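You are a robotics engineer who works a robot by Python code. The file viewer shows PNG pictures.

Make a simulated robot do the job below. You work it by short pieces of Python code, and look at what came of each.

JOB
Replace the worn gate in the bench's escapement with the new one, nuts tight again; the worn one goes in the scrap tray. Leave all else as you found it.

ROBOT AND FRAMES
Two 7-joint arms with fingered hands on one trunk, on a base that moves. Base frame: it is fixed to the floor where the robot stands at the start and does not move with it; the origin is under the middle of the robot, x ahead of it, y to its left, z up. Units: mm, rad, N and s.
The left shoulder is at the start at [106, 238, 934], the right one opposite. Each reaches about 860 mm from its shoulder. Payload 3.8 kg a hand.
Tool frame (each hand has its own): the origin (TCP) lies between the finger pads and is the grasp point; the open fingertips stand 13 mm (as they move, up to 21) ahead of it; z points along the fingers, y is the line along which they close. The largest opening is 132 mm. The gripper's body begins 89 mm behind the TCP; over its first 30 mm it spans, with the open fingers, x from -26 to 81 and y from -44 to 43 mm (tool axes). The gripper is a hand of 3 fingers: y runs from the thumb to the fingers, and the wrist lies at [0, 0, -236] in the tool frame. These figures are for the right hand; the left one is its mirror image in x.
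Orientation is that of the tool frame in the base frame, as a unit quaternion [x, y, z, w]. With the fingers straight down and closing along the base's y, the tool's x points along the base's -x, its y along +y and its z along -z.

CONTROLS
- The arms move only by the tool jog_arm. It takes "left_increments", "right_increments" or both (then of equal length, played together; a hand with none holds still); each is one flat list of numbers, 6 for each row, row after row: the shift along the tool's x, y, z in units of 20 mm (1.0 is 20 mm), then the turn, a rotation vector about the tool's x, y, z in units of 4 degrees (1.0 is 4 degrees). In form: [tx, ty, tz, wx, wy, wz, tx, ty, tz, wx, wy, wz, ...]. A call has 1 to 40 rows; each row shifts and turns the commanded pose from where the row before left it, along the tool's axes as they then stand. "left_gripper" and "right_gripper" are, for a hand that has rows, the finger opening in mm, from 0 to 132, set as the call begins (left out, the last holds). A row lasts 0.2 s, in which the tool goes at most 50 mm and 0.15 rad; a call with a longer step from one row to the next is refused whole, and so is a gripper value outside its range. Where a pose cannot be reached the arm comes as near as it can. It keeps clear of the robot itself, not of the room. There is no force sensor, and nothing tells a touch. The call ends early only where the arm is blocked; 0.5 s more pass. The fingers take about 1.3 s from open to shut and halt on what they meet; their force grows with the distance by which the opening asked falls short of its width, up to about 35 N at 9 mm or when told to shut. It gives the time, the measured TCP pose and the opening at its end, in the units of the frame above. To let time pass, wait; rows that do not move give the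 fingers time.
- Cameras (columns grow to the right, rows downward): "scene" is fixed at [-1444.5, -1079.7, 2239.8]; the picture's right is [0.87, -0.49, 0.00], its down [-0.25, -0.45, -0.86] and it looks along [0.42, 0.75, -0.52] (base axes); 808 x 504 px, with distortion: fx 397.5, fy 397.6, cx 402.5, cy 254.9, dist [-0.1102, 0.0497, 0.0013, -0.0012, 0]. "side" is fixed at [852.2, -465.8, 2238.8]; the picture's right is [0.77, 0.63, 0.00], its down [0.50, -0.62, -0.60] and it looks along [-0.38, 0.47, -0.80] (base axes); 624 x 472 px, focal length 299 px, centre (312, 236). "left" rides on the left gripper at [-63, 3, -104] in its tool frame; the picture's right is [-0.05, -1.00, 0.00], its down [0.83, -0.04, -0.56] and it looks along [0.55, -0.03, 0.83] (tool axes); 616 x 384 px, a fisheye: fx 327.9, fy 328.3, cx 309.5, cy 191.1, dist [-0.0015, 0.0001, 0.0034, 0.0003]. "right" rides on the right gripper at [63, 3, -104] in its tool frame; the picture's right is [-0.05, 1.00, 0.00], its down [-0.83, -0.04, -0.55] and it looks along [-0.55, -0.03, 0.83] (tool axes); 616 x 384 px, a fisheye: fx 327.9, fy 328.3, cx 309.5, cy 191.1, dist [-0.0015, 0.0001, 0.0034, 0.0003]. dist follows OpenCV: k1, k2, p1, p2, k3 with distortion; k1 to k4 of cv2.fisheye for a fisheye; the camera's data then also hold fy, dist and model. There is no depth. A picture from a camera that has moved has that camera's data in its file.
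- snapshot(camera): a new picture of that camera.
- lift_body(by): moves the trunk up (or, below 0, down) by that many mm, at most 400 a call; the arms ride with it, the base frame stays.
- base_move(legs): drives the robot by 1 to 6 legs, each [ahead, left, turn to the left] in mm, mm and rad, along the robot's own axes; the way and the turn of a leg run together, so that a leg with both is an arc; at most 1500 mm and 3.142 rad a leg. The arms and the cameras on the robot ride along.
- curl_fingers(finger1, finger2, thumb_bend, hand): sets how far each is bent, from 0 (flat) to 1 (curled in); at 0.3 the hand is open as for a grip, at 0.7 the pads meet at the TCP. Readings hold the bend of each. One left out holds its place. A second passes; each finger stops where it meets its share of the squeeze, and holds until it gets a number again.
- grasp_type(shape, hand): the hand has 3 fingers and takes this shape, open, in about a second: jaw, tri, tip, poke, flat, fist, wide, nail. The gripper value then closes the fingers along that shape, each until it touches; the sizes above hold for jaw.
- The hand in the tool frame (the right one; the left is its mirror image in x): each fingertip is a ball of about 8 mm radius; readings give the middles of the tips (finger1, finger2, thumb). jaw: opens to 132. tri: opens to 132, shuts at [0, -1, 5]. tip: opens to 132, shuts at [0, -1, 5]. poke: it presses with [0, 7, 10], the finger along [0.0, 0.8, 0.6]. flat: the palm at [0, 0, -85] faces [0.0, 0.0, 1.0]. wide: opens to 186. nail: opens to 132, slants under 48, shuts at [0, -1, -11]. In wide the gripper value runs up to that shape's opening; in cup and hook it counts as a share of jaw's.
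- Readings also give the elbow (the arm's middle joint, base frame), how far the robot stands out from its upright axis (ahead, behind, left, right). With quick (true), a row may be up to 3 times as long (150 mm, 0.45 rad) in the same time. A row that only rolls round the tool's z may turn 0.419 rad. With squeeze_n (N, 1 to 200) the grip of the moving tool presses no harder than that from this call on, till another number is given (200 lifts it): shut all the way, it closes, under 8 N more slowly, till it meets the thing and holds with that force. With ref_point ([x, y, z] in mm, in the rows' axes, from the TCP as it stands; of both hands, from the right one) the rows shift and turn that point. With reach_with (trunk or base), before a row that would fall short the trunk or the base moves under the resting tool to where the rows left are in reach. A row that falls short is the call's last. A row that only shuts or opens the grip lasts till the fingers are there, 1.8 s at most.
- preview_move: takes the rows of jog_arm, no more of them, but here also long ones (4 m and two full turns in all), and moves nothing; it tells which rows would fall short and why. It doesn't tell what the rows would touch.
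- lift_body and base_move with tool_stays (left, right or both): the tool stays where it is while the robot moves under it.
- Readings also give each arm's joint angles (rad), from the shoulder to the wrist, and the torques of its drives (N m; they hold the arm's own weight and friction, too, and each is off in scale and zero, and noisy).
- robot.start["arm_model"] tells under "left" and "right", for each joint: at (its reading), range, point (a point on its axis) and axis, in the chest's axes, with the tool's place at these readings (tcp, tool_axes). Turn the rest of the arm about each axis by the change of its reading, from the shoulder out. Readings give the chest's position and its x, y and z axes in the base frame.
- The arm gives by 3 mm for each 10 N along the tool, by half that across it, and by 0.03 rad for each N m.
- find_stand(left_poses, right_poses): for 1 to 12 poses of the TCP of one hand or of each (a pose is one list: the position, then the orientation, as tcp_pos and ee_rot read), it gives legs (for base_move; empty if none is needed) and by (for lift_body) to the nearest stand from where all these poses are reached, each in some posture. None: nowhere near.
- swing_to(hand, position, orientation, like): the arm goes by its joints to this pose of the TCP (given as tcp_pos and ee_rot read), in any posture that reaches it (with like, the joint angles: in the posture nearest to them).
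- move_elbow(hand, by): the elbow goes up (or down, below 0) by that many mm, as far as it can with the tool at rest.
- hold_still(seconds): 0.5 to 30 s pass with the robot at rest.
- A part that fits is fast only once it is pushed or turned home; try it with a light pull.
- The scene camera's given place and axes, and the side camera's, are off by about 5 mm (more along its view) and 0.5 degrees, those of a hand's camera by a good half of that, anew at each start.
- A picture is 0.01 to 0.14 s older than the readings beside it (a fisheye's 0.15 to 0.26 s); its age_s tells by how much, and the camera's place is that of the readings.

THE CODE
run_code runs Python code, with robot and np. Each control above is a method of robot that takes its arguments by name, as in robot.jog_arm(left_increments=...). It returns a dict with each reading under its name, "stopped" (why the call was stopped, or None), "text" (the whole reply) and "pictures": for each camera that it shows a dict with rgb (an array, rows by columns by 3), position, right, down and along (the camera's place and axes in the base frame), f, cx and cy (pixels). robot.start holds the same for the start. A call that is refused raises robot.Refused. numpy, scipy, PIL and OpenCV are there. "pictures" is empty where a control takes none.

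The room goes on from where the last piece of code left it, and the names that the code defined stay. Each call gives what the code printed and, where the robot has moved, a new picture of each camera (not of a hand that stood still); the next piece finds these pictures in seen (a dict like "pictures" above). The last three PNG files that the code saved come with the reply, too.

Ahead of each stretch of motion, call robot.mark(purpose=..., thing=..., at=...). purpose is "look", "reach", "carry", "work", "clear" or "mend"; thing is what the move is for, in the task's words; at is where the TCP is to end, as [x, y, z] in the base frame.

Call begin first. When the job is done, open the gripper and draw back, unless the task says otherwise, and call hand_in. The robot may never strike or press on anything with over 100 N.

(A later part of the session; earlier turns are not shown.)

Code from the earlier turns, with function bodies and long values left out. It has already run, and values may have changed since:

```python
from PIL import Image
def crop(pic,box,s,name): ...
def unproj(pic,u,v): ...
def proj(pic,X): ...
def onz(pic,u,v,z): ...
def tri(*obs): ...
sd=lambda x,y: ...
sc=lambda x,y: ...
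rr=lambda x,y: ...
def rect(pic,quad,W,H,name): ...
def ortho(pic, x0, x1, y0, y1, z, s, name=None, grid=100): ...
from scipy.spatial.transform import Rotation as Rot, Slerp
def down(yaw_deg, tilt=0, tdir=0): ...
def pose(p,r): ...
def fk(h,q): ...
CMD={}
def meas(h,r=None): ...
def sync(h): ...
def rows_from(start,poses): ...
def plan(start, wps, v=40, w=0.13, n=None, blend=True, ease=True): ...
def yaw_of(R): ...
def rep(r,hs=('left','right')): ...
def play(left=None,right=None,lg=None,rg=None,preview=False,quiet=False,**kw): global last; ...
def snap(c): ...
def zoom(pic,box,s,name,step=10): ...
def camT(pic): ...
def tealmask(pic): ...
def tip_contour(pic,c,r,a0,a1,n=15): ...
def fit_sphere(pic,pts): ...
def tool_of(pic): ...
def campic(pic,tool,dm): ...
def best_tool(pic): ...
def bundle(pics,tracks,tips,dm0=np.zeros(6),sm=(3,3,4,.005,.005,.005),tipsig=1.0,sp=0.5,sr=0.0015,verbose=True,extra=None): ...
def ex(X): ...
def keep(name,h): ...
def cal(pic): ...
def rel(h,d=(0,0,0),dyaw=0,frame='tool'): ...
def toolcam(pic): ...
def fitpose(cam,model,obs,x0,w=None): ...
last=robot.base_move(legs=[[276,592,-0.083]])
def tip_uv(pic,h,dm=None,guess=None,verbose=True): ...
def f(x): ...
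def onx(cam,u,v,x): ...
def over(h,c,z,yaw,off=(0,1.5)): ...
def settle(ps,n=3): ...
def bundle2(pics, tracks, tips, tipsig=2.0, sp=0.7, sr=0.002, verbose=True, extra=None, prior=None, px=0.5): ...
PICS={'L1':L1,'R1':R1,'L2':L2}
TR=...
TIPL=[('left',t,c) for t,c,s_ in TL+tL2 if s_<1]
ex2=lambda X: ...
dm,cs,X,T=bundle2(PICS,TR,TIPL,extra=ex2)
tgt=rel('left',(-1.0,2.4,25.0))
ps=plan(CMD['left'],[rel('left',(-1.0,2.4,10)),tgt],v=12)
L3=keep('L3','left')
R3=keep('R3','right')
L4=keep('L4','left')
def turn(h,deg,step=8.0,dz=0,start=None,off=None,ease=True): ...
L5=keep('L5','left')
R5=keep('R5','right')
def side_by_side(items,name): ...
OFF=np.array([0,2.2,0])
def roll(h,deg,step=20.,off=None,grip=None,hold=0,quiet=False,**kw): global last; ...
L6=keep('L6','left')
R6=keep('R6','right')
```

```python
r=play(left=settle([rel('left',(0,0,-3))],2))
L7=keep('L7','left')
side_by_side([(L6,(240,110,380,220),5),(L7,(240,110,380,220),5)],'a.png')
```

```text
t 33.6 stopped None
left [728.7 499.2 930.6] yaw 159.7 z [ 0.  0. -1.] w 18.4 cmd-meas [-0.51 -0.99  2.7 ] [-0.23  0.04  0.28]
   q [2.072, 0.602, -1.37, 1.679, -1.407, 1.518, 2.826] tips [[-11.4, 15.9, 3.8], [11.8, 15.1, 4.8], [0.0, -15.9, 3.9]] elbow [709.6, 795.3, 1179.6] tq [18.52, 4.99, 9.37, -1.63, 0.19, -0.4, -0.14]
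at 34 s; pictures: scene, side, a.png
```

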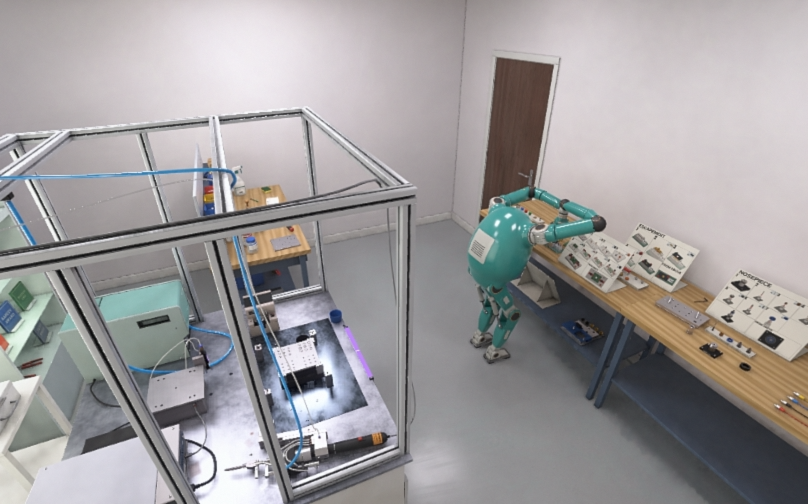

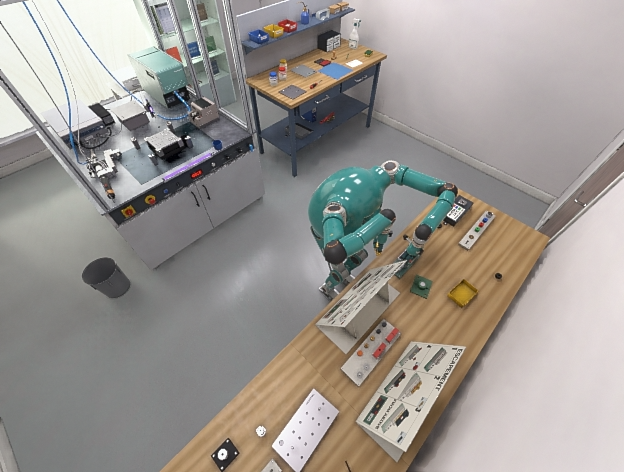

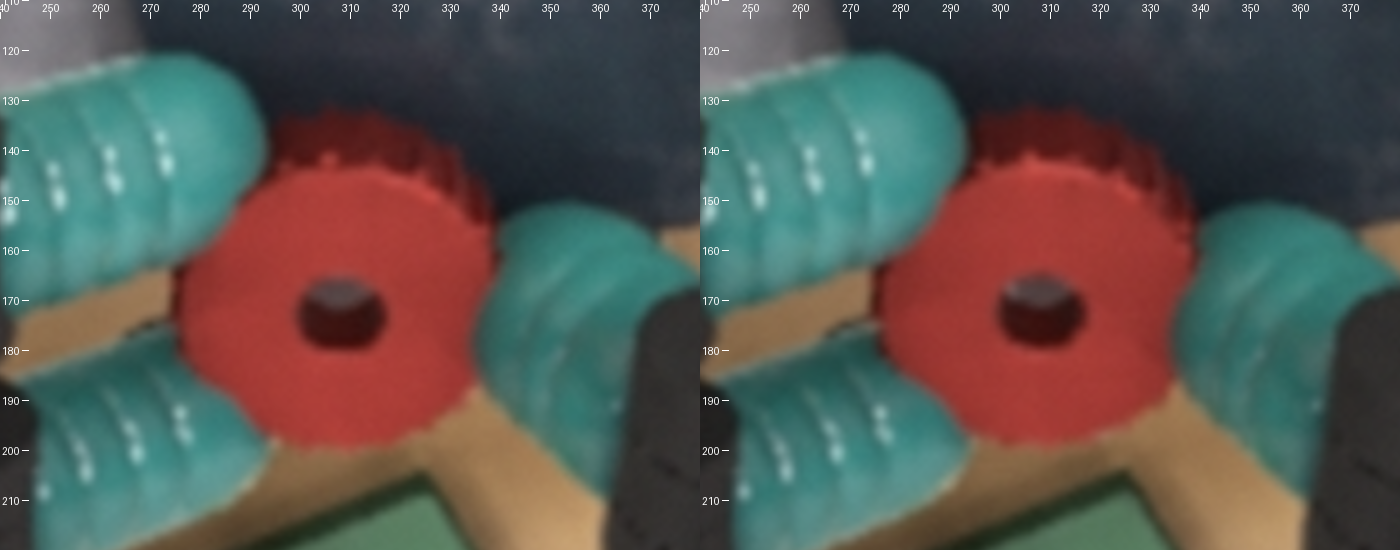

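```python
def roll(h,deg,step=20.,off=None,grip=None,hold=0,quiet=False,pre=None,pre_n=1,**kw):
    # pre: shift in base axes made in first row(s), before the roll
    global last
    off=OFF if off is None else np.array(off,float); rows=[]; start=CMD[h]
    if pre is not None:
        d=start[1].inv().apply(np.array(pre,float))/20/pre_n; rows+=[float(d[0]),float(d[1]),float(d[2]),0,0,0]*pre_n; start=(start[0]+pre,start[1])
    ps=turn(h,deg,step=step,off=off,start=start); prev=start[1]
    for p,Q in ps:
        rows+=[0,0,0,0,0,float((prev.inv()*Q).as_rotvec()[2]/np.radians(4))]; prev=Q
    rows+=[0]*6*hold
    a={h+'_increments':rows}
    if grip is not None:a[h+'_gripper']=grip
    r=robot.jog_arm(ref_point=[float(v) for v in off],**a,**kw); last=r; CMD[h]=ps[-1]
    if r['stopped']: print(r['text'])
    if not quiet: rep(r,[h])
    return r
roll('left',-320,step=23,grip=30,pre=[0,0,-2.0])
play(left=[CMD['left']],lg=0)
L8=keep('L8','left')
roll('left',320,step=20,pre=[0,0,2.5],hold=2)
L9=keep('L9','left')
side_by_side([(L8,(240,110,380,220),5),(L9,(240,110,380,220),5)],'a.png')
```

```text
t 37.3 stopped None
left [726.8 498.1 930.4] yaw -160.3 z [ 0.  0. -1.] w 30.0 cmd-meas [-0.11  0.11  0.9 ] [-0.02  0.11  0.3 ]
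   q [1.93, 0.56, -1.196, 1.679, -1.527, 1.663, -2.744] tips [[-10.8, 22.3, 4.9], [12.5, 23.0, 4.4], [0.5, -23.6, 4.0]] elbow [709.5, 793.0, 1138.1] tq [15.55, 4.85, 6.59, -0.69, 0.09, 0.19, -0.18]
t 38.4 stopped None
left [725.8 498.3 930.1] yaw -160.0 z [ 0.  0. -1.] w 18.3 cmd-meas [ 0.89 -0.09  1.2 ] [-0.13  0.09 -0.04]
   q [1.93, 0.56, -1.197, 1.681, -1.527, 1.663, -2.738] tips [[-11.8, 16.5, 4.1], [12.0, 14.5, 4.1], [0.0, -17.0, 2.6]] elbow [709.5, 793.0, 1138.1] tq [16.09, 5.24, 7.15, -0.9, -0.3, -0.08, -0.12]
t 42.5 stopped None
left [726.1 498.5 931.6] yaw 160.1 z [-0.    0.01 -1.  ] w 18.1 cmd-meas [ 2.09 -0.29  2.2 ] [-0.36 -0.05 -0.08]
   q [2.077, 0.602, -1.379, 1.677, -1.398, 1.511, 2.829] tips [[-12.3, 15.2, 5.2], [12.0, 14.5, 4.1], [0.0, -15.6, 3.4]] elbow [707.9, 794.7, 1183.2] tq [19.42, 5.1, 9.14, -2.67, -0.61, -0.58, -0.1]
at 43 s; pictures: scene, side, a.png
```

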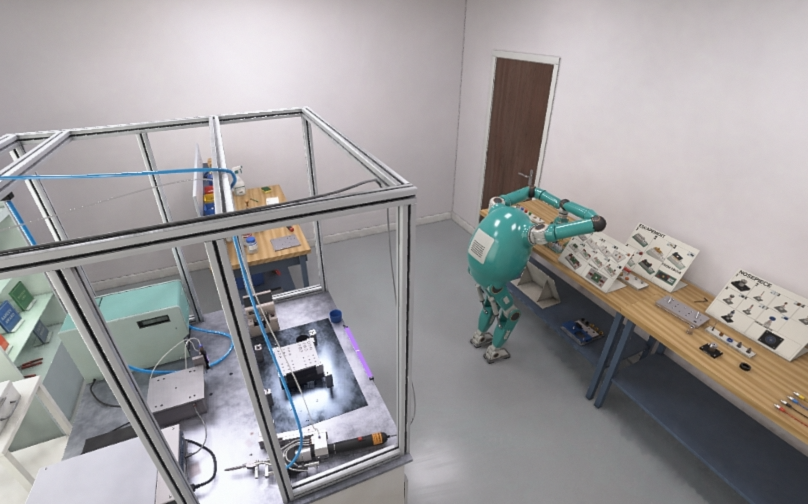

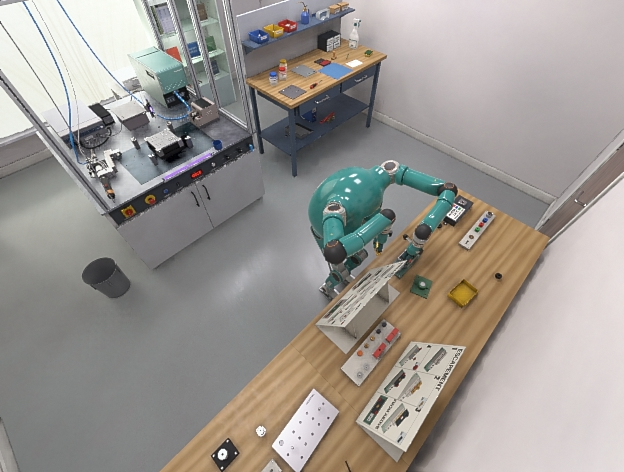

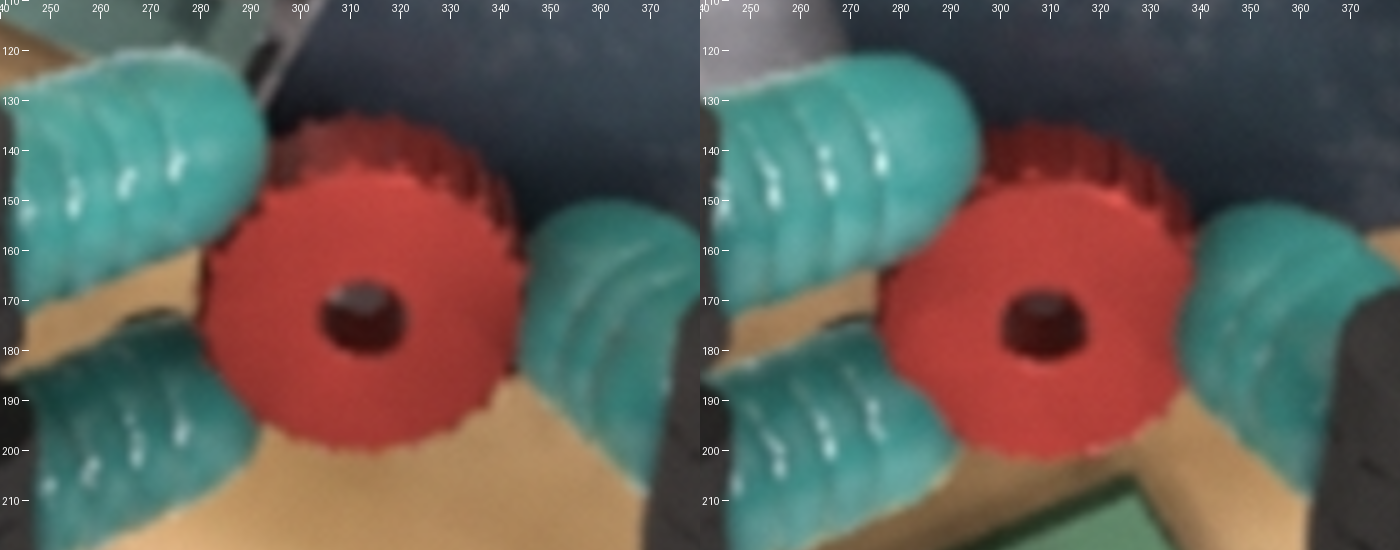

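```python
roll('left',-320,step=23,grip=30,pre=[0,0,-1.7],quiet=True)
play(left=[CMD['left']],lg=0,quiet=True)
roll('left',320,step=20,pre=[0,0,2.8],hold=2)
L10=keep('L10','left')
side_by_side([(L9,(240,110,380,220),5),(L10,(240,110,380,220),5)],'a.png')
```

```text
t 51.4 stopped None
left [727.3 498.1 932.5] yaw 160.0 z [-0. -0. -1.] w 18.8 cmd-meas [0.89 0.11 2.4 ] [ 0.07 -0.25  0.04]
   q [2.087, 0.607, -1.391, 1.677, -1.388, 1.497, 2.819] tips [[-12.5, 16.3, 5.1], [11.6, 15.2, 4.3], [0.2, -15.8, 2.8]] elbow [703.3, 796.4, 1184.8] tq [18.95, 4.66, 9.98, -1.77, 0.38, -0.22, -0.18]
at 51 s; pictures: scene, side, a.png
```

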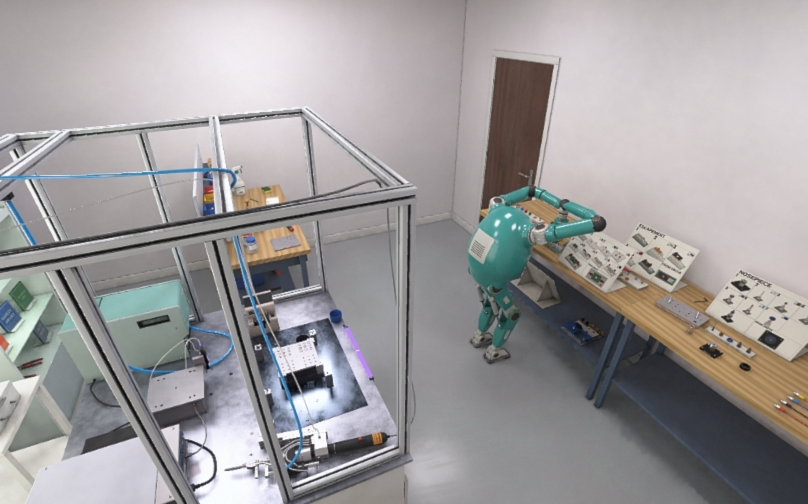

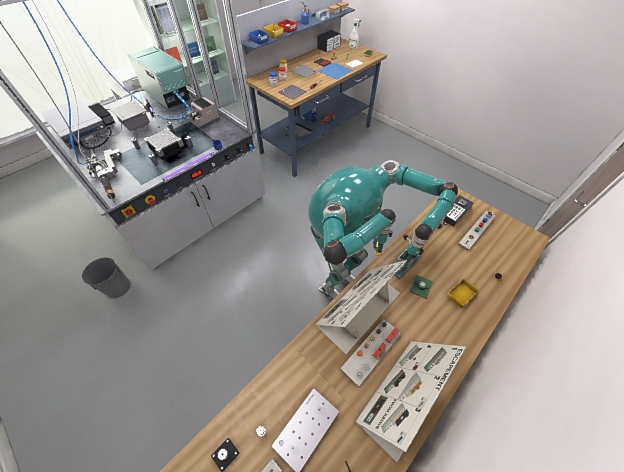

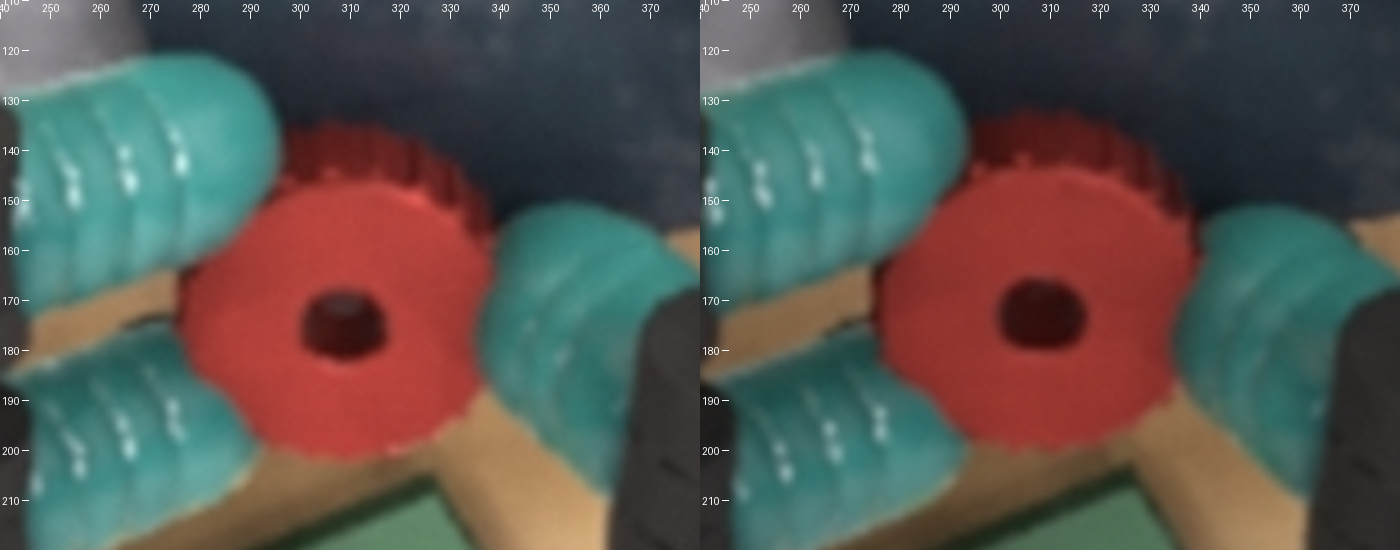

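```python
roll('left',-320,step=23,grip=30,pre=[0,0,-1.9],quiet=True)
play(left=[CMD['left']],lg=0,quiet=True)
roll('left',320,step=20,pre=[0,0,2.8],hold=2)
L11=keep('L11','left');R11=keep('R11','right')
side_by_side([(L10,(240,110,380,220),5),(L11,(240,110,380,220),5)],'a.png')
side_by_side([(R6,(280,240,360,310),8),(R11,(280,240,360,310),8)],'b.png')
```

```text
t 60.3 stopped None
left [727.2 498.3 933.1] yaw 159.6 z [-0.  0. -1.] w 16.2 cmd-meas [ 0.99 -0.09  2.7 ] [-0.04 -0.23  0.39]
   q [2.077, 0.602, -1.395, 1.672, -1.388, 1.494, 2.812] tips [[-12.8, 15.3, 4.9], [11.6, 14.3, 4.3], [-0.1, -17.1, 3.3]] elbow [706.0, 792.8, 1186.4] tq [18.44, 6.19, 8.53, -2.78, -0.68, -0.34, -0.09]
at 60 s; pictures: scene, side, a.png, b.png
```

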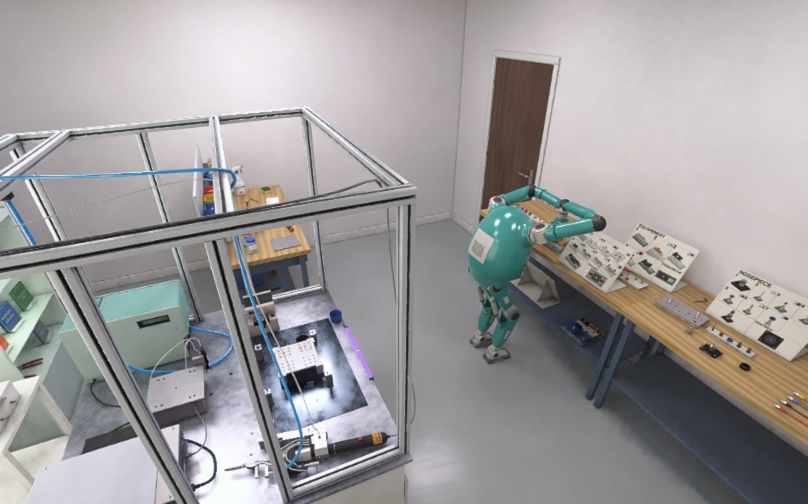

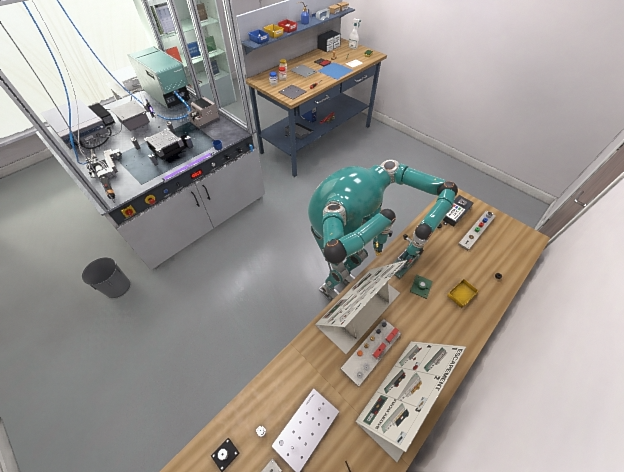

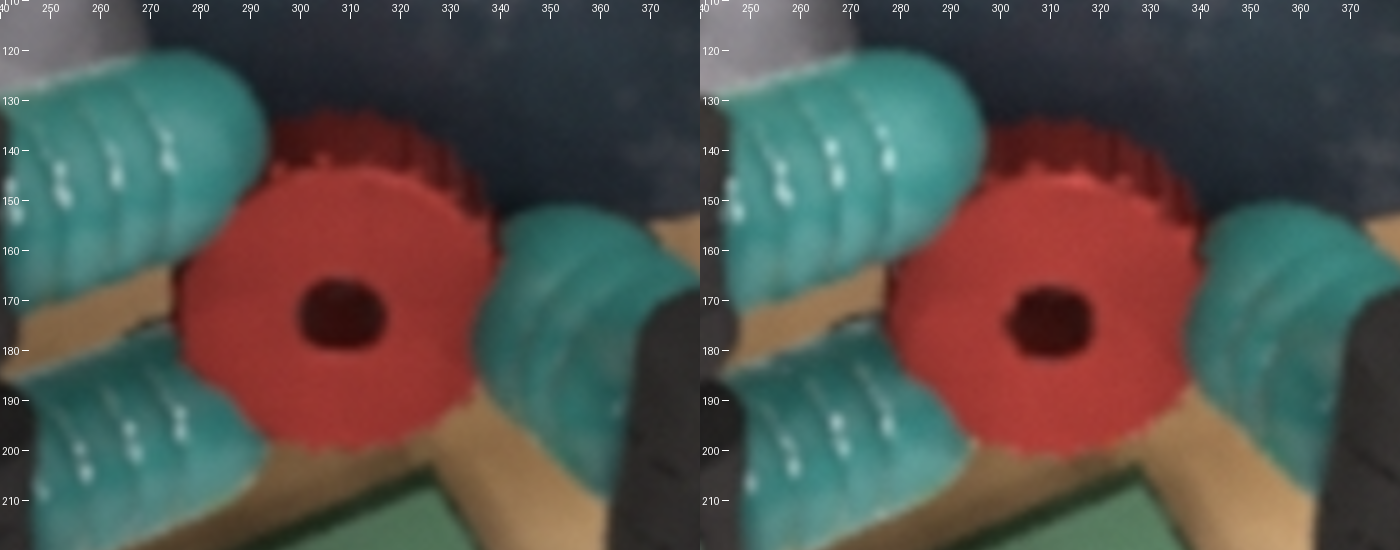

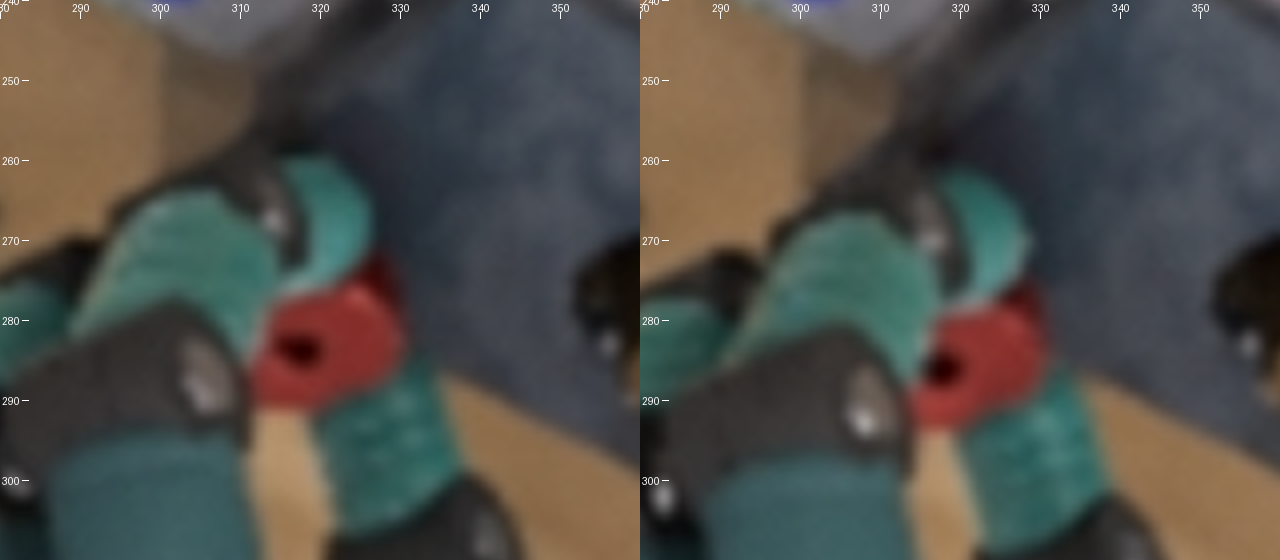

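```python
tot=1280
def pulled():
    dz=CMD['left'][0][2]-last['left_tcp_pos'][2]; tq=last['left_joint torques']; return dz,tq[0]+tq[2]
for k in range(2):
    roll('left',-320,step=23,grip=30,pre=[0,0,-2.1],quiet=True)
    play(left=[CMD['left']],lg=0,quiet=True)
    roll('left',320,step=22,pre=[0,0,3.0],hold=1,quiet=True); tot+=320
    dz,tq=pulled(); print(tot,last['left_tcp_pos'],dz,tq,last['left_width'],last['left_joint torques'])
    if dz<1.6 or tq<25.5 or last['stopped']: break
L12=keep('L12','left');R12=keep('R12','right')
side_by_side([(L11,(240,110,380,220),5),(L12,(240,110,380,220),5)],'a.png')
side_by_side([(R11,(280,240,360,310),8),(R12,(280,240,360,310),8)],'b.png')
```

```text
1600 [727.6, 498.2, 936.8] -0.10000000000013642 21.11 17.1 [14.9, 4.4, 6.21, -1.83, 0.1, 0.21, -0.2]
at 69 s; pictures: scene, side, a.png, b.png
```

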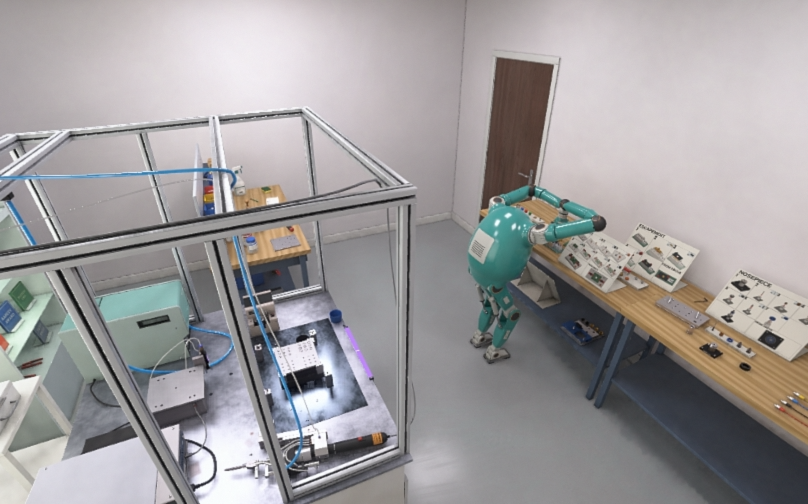

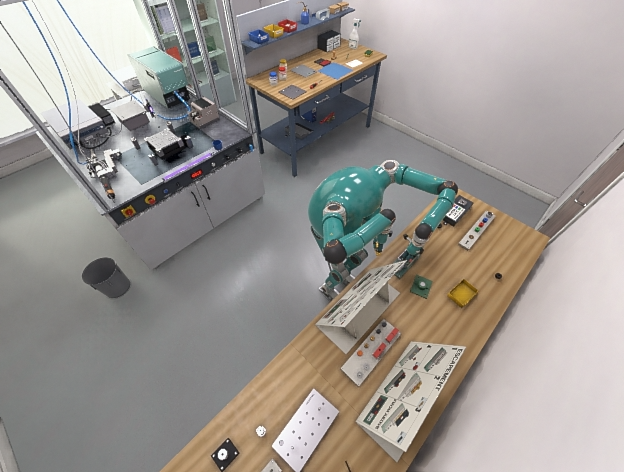

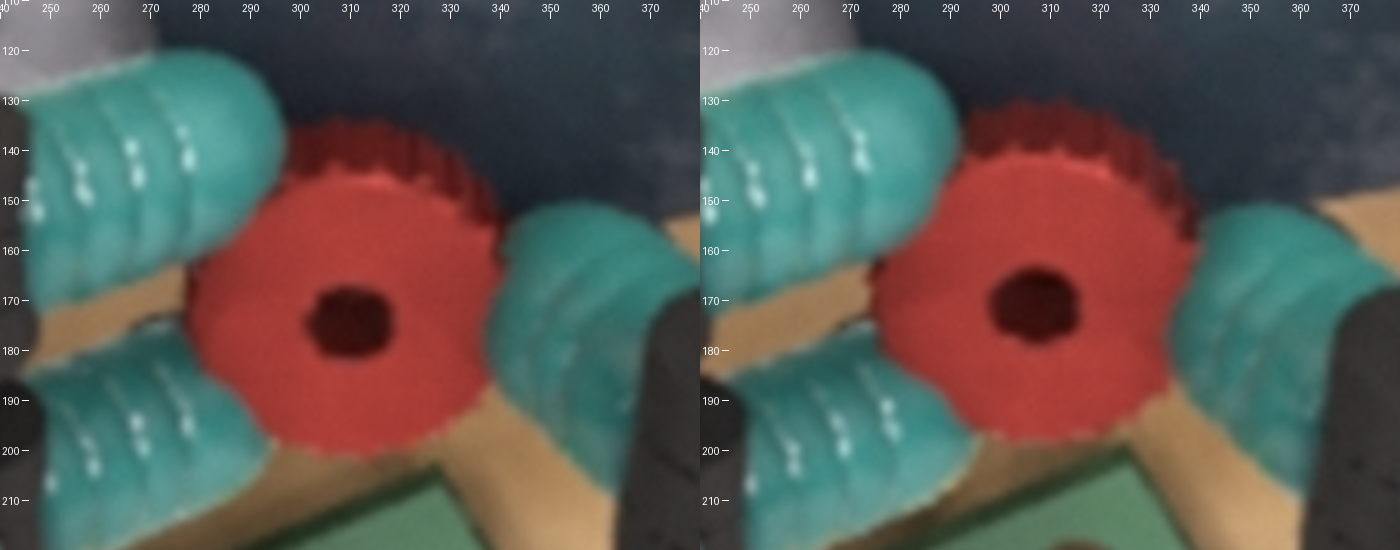

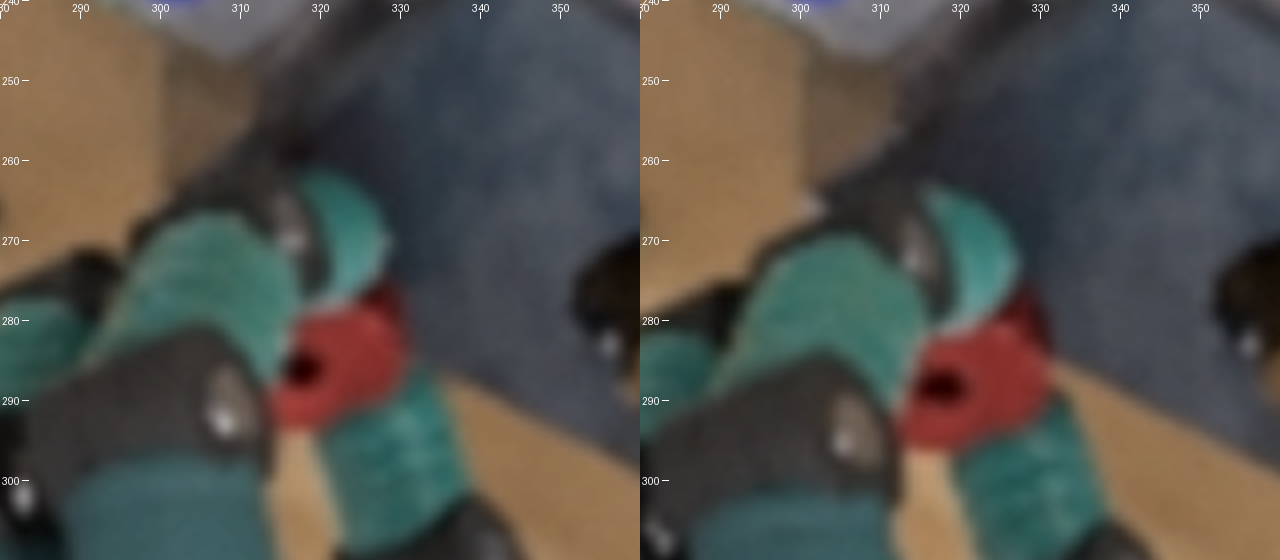

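```python
STUD_R=CMD['left']  # pose in which the held nut was on the stud's axis
print(STUD_R[0],STUD_R[0]+STUD_R[1].apply(OFF))
robot.mark(purpose="carry",thing="back nut",at=[818,572,879])
p0,Q0=CMD['left']
up=[(p0+[0,0,z],Q0) for z in (3,9,17)]
spotR=np.array([818,572.])
def pathto(start,wps,**k): return plan(start,wps,**k)
ps=up+plan(up[-1],[(p0+[8,3,32],down(152)),over('left',[800,560],950,95,OFF),over('left',spotR,915,60,OFF),over('left',spotR,886,60,OFF)],v=25,w=0.135)
print(len(ps));play(left=ps,preview=True)
r=play(left=settle(ps))
L13=keep('L13','left');R13=keep('R13','right')
zoom(L13,(200,80,420,240),5,'a.png');zoom(R13,(200,220,420,384),5.5,'b.png')
```

```text
[728.19 498.21 936.7 ] [727.44 496.14 936.7 ]
19
every row is in reach
left fingertips at the last pose, as now bent (base frame): [[811.0, 590.0, 881.0], [802.0, 567.0, 881.0], [833.0, 563.0, 883.0]]
t 73.7 stopped None
left [819.4 569.2 886.6] yaw 59.6 z [ 0. -0. -1.] w 17.1 cmd-meas [ 0.51  1.7  -0.6 ] [0.1  0.06 0.41]
   q [1.89, 0.717, -1.344, 1.515, -1.525, 1.513, 0.759] tips [[-12.1, 16.4, 4.8], [11.8, 13.9, 5.3], [0.0, -14.6, 3.0]] elbow [707.2, 849.9, 1135.0] tq [16.81, 5.31, 6.54, -0.67, 0.09, 0.23, -0.14]
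at 74 s; pictures: scene, left, side, a.png, b.png
```

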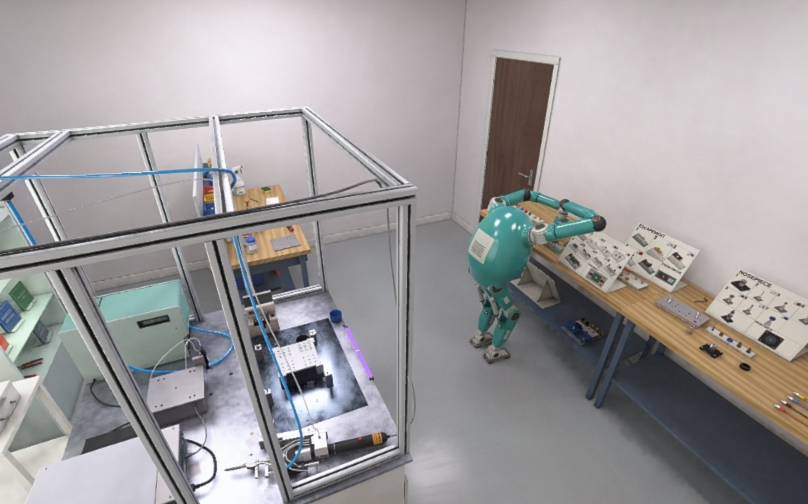

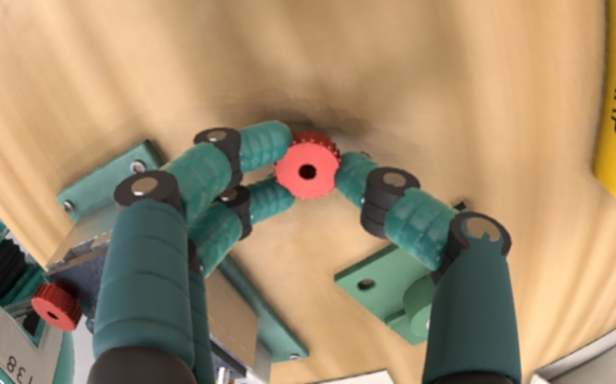

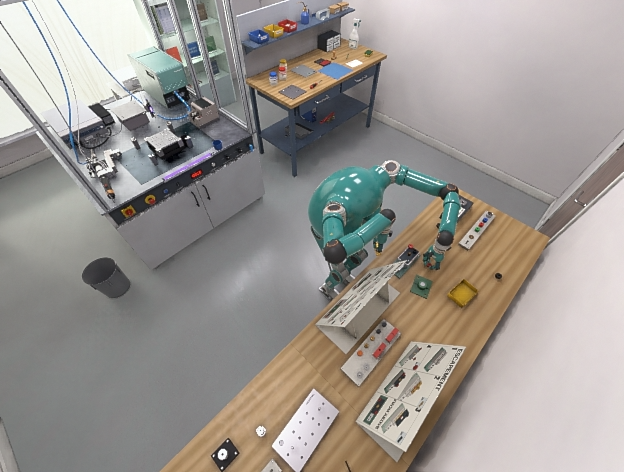

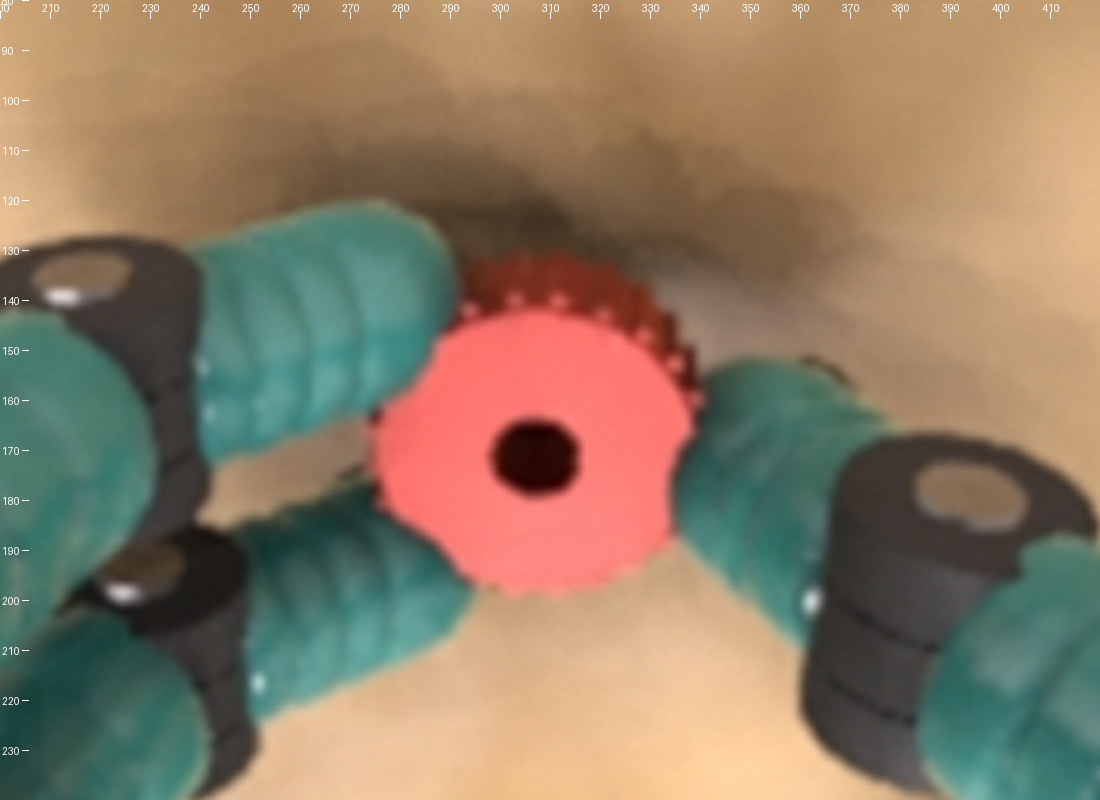

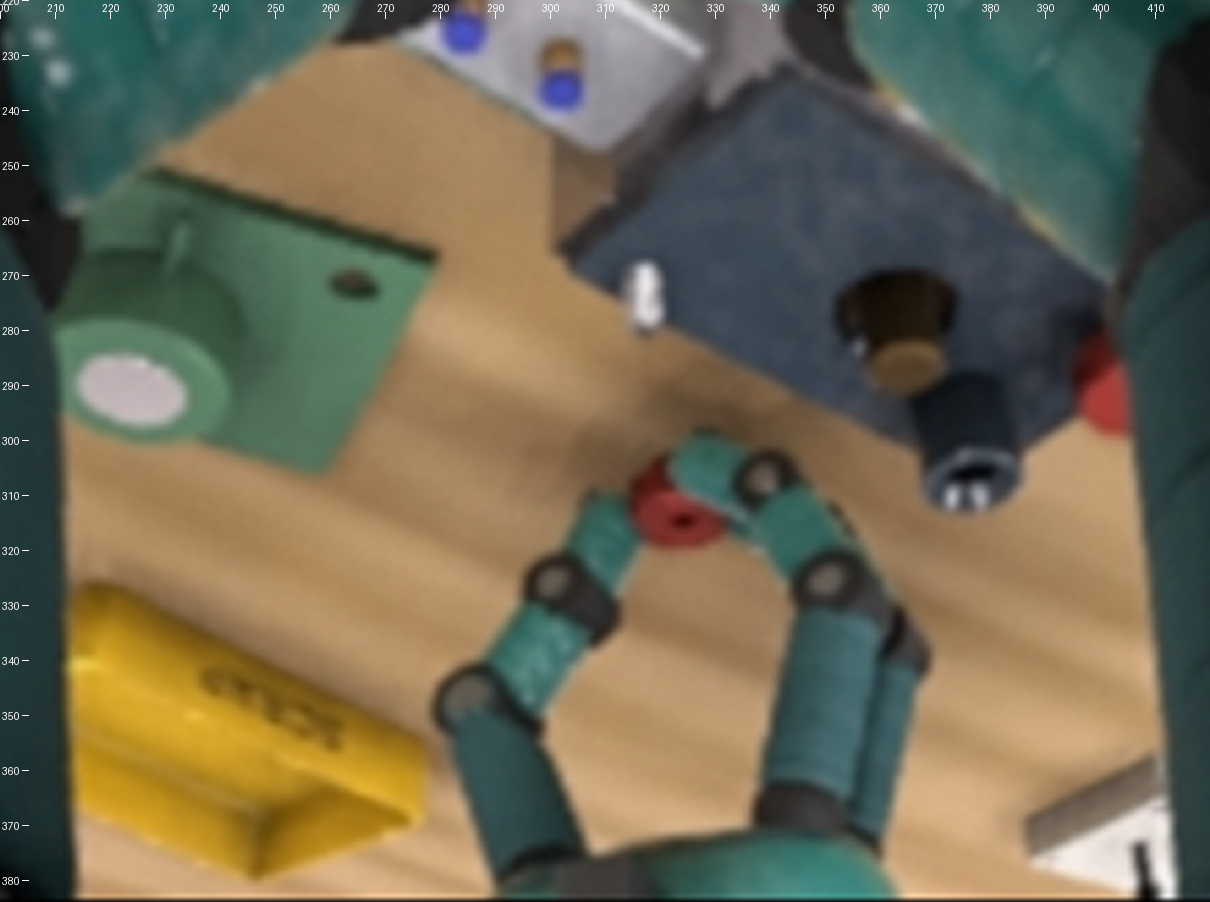

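```python
r=play(left=plan(CMD['left'],[rel('left',(0,0,7))],v=4),quiet=True); print(last['left_tcp_pos'],pulled(),last['left_joint torques'])
for k in range(4):
    dz,tq=pulled()
    if tq<21.0 and dz<-1: break
    r=play(left=[rel('left',(0,0,1.5))],quiet=True); print(CMD['left'][0][2],last['left_tcp_pos'],pulled(),last['left_joint torques'])
zoom(L6,(350,0,560,170),6,'a.png');zoom(L5,(210,200,360,345),7,'b.png')
```

```text
[819.5, 570.4, 880.1] (np.float64(-1.1000000000000227), 22.619999999999997) [16.36, 4.42, 6.26, -1.08, 0.04, 0.15, -0.17]
877.5 [819.6, 571.6, 877.8] (np.float64(-0.2999999999999545), 22.8) [16.44, 4.62, 6.36, -0.87, 0.04, 0.14, -0.15]
876.0 [821.1, 570.5, 877.1] (np.float64(-1.1000000000000227), 22.880000000000003) [16.55, 4.6, 6.33, -0.94, 0.1, 0.24, -0.18]
874.5 [821.1, 570.4, 876.7] (np.float64(-2.2000000000000455), 20.009999999999998) [14.79, 3.84, 5.22, -0.98, 0.06, 0.07, -0.18]
at 76 s; pictures: scene, left, side, a.png, b.png
```

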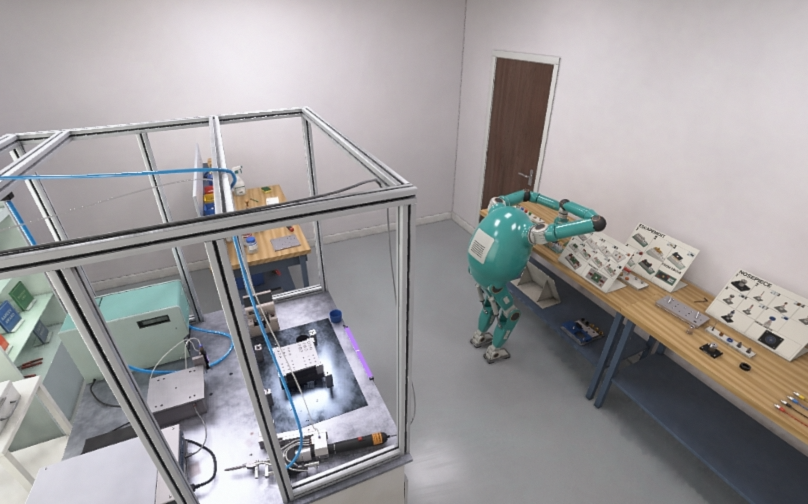

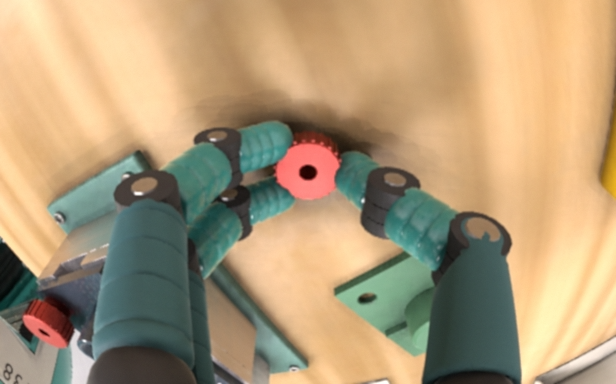

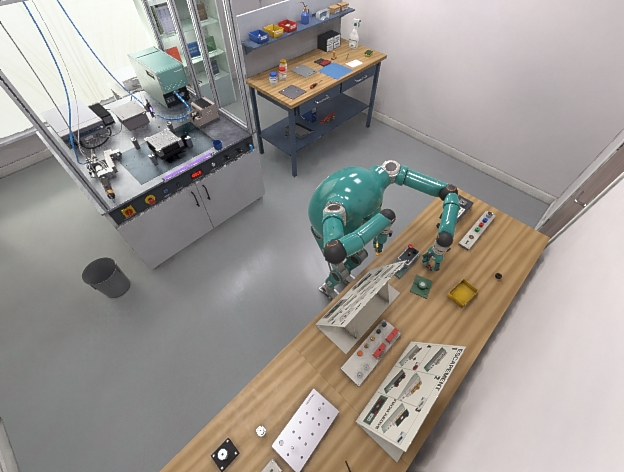

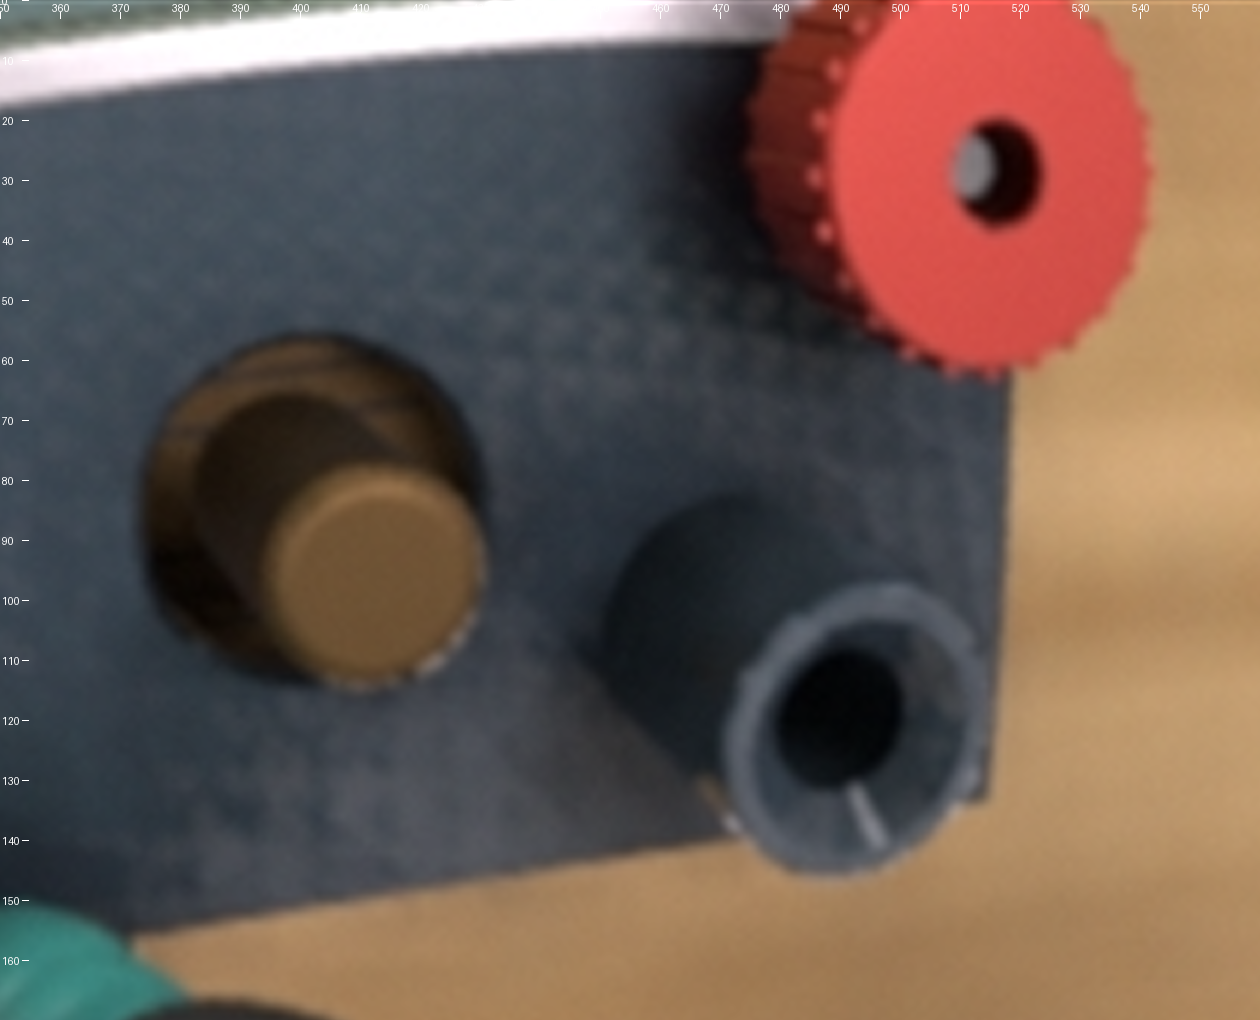

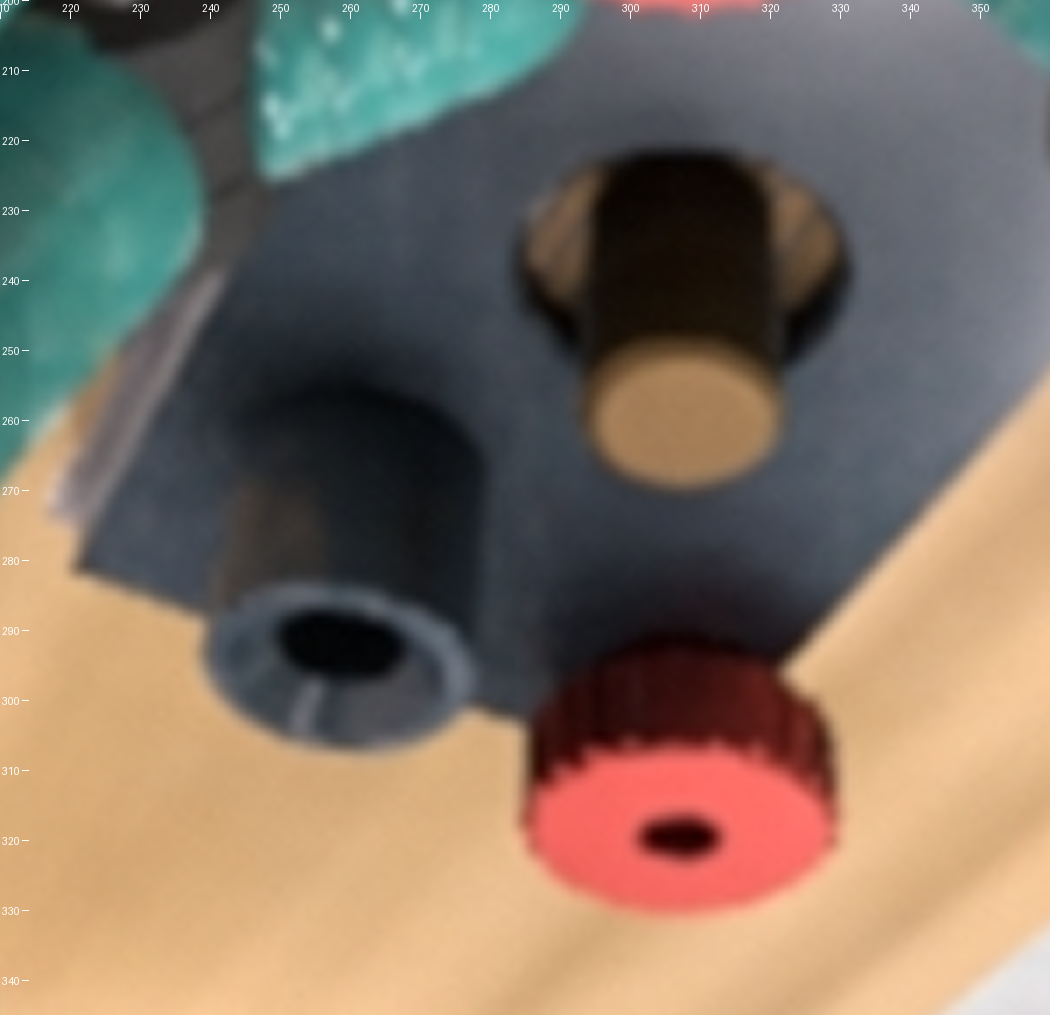

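```python
PUT_R=(CMD['left'][0]+[0,0,1.8],CMD['left'][1])
PICS.update(L3=L3,L5=L5,L6=L6)
TR['nutL']+=[('L5',307,319.5),('L6',516,28.7)]
TR['tube']+=[('L5',258.3,295.3),('L6',492.7,121.7)]
TR['peg']+=[('L5',307.5,259.3),('L6',412,96)]
TR['chole']+=[('L6',402.3,85)]
TR['nutR']+=[('L3',310.6,174.2)]
TR['cc2']=[('L5',220.2,281.3),('L6',514.7,133.2)]
dm,cs,X,T=bundle2(PICS,TR,TIPL,extra=ex2)
zt=X['tube'][2]
print('tube dia',np.linalg.norm(onz(cs['L5'],238.7,293,zt)-onz(cs['L5'],278,297,zt)))
print(np.linalg.norm((X['tube']-X['nutL'])[:2]),np.degrees(np.arctan2(*(X['tube']-X['nutL'])[[1,0]])))
```

```text
cost 27.1 n 49 {'left': (array([ 0.27,  2.17, -1.58]), array([0.06, 0.02, 0.31])), 'right': (array([-1.79, -1.34, -2.18]), array([-0.14, -0.3 , -0.15]))}
  nutR [726.87 496.7  929.01] err 0.3
  nutL [691.03 584.67 929.02] err 0.3
  peg [708.87 540.57 927.09] err 0.5
  chole [708.77 540.57 913.31] err 0.6
  tube [723.52 569.37 932.32] err 1.0
  gcorner [791.71 488.33 863.11] err 0.3
  ghole [806.69 476.07 866.7 ] err 0.1
  b1 [699.3  443.08 909.28] err 0.1
  b2 [701.33 462.81 909.27] err 0.1
  basecorner [676.36 617.7  867.17] err 0.0
  ccorner [675.14 489.37 913.34] err 0.0
  cc2 [742.83 591.64 913.12] err 0.0
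 pose L1 [-0.3  -0.81 -0.08] [-0.03  0.03 -0.03]
 pose R1 [-0.17 -0.23 -0.09] [-0.01  0.   -0.  ]
 pose L2 [0.28 0.48 0.55] [ 0.04 -0.   -0.03]
 pose L3 [0.27 0.17 0.19] [-0. -0.  0.]
 pose L5 [-0.2  -0.02 -0.33] [-0.01  0.01 -0.01]
 pose L6 [ 0.12  0.43 -0.23] [-0.03 -0.01  0.03]
tube dia 20.01583528731628
35.91081129668884 -25.22350998035016
at 76 s; pictures: none, as the robot has not moved
```

```python
DM=dict(dm); nutR,nutL,peg,tube=X['nutR'],X['nutL'],X['peg'],X['tube']
tc=toolcam(L13)
print(onx(tc,216,135.5,-21.5),onx(tc,394,179,-10.5), onx(toolcam(L3),198,136,-21.5),onx(toolcam(L3),415,180,-10.5))
def handpts(fy,ty,fd,td):
    out=[]
    for x,tip,dip in ((-12,(fy,4.5),fd),(12,(fy,4.5),fd),(0,(ty,3.8),td)):
        for f_ in np.linspace(0,1,9):
            out.append([x,tip[0]+f_*(dip[0]-tip[0]),tip[1]+f_*(dip[1]-tip[1]),(7.5 if x else 8.2)+f_*1.8])
    return np.array(out)
def clear(yaw,H,c,z,cyl,rad):
    p,R=over('left',c,z,yaw,OFF); W=p+R.apply(H[:,:3]); dr=np.linalg.norm(W[:,:2]-cyl[:2],axis=1)-rad; dz=W[:,2]-cyl[2]
    d=np.where((dr>0)&(dz>0),np.hypot(dr,dz),np.maximum(dr,dz)); return (d-H[:,3]).min()
Hc=handpts(15.3,-15.9,(31,-12),(-27,-15));Ho=handpts(21,-22,(36,-12),(-32,-15))
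for yaw in range(-75,50,5): print(yaw,'%.1f %.1f | %.1f'%(clear(yaw,Hc,nutL,930.3,tube,10),clear(yaw,Ho,nutL,930.3,tube,10),clear(yaw,Ho,nutL,930.3,peg,7)))
```

```text
[-21.5   32.1  -14.22] [-10.5  -24.63 -17.91] [-21.5   37.91 -14.71] [-10.5  -31.89 -17.88]
-75 -5.0 -6.6 | 23.0
-70 -3.9 -4.7 | 25.0
-65 -2.4 -2.5 | 26.9
-60 -0.7 -0.3 | 28.8
-55 1.0 1.7 | 30.8
-50 2.7 3.4 | 31.0
-45 4.3 5.3 | 29.0
-40 5.6 7.2 | 26.7
-35 6.9 9.1 | 24.5
-30 8.3 11.1 | 22.2
-25 9.8 13.0 | 19.9
-20 11.4 14.9 | 17.6
-15 12.9 16.8 | 15.4
-10 14.4 18.7 | 13.2
-5 16.0 17.5 | 11.2
0 14.3 15.5 | 9.4
5 12.5 13.4 | 7.8
10 10.5 11.3 | 6.6
15 8.6 9.0 | 5.7
20 6.7 6.6 | 5.3
25 4.7 4.2 | 5.4
30 2.8 1.7 | 5.9
35 0.9 -0.7 | 6.8
40 -0.8 -3.0 | 8.1
45 -2.3 -5.2 | 9.7
at 76 s; pictures: none, as the robot has not moved
```

```python
robot.mark(purpose="clear",thing="back nut",at=[820,571,910])
play(left=[rel('left',(0,0,-1.3))],lg=29,quiet=True)
L14=keep('L14','left')
robot.mark(purpose="reach",thing="front nut",at=[691,584.7,930.3])
p0,Q0=CMD['left']
up=[(p0+[0,0,z],Q0) for z in (5,16)]
ps=up+plan(up[-1],[(p0+[-3,0,62],down(48)),over('left',[775,577],965,5,OFF),over('left',nutL,960,-48,OFF),over('left',nutL,947,-52,OFF)],v=28,w=0.135)
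print(len(ps))
r=play(left=settle(ps))
L15=keep('L15','left');R15=keep('R15','right')
zoom(L15,(180,40,460,230),4.5,'a.png');zoom(R15,(280,240,420,350),7,'b.png')
print(proj(cal(L15),[nutL,tube,peg]))
```

```text
19
t 81.4 stopped None
left [689.9 583.5 946. ] yaw -52.2 z [-0.  0. -1.] w 30.2 cmd-meas [-0.6  -0.18  1.  ] [-0.26 -0.    0.21]
   q [1.906, 0.831, -1.176, 2.028, -1.435, 1.646, -0.773] tips [[-12.4, 23.2, 4.1], [11.9, 22.2, 5.2], [0.2, -23.2, 4.0]] elbow [701.8, 880.6, 1160.9] tq [14.11, 4.64, 6.13, -1.2, 0.1, 0.17, -0.14]
[[309.02 153.36]
 [269.35  79.8 ]
 [349.43  45.46]]
at 81 s; pictures: scene, left, side, a.png, b.png
```

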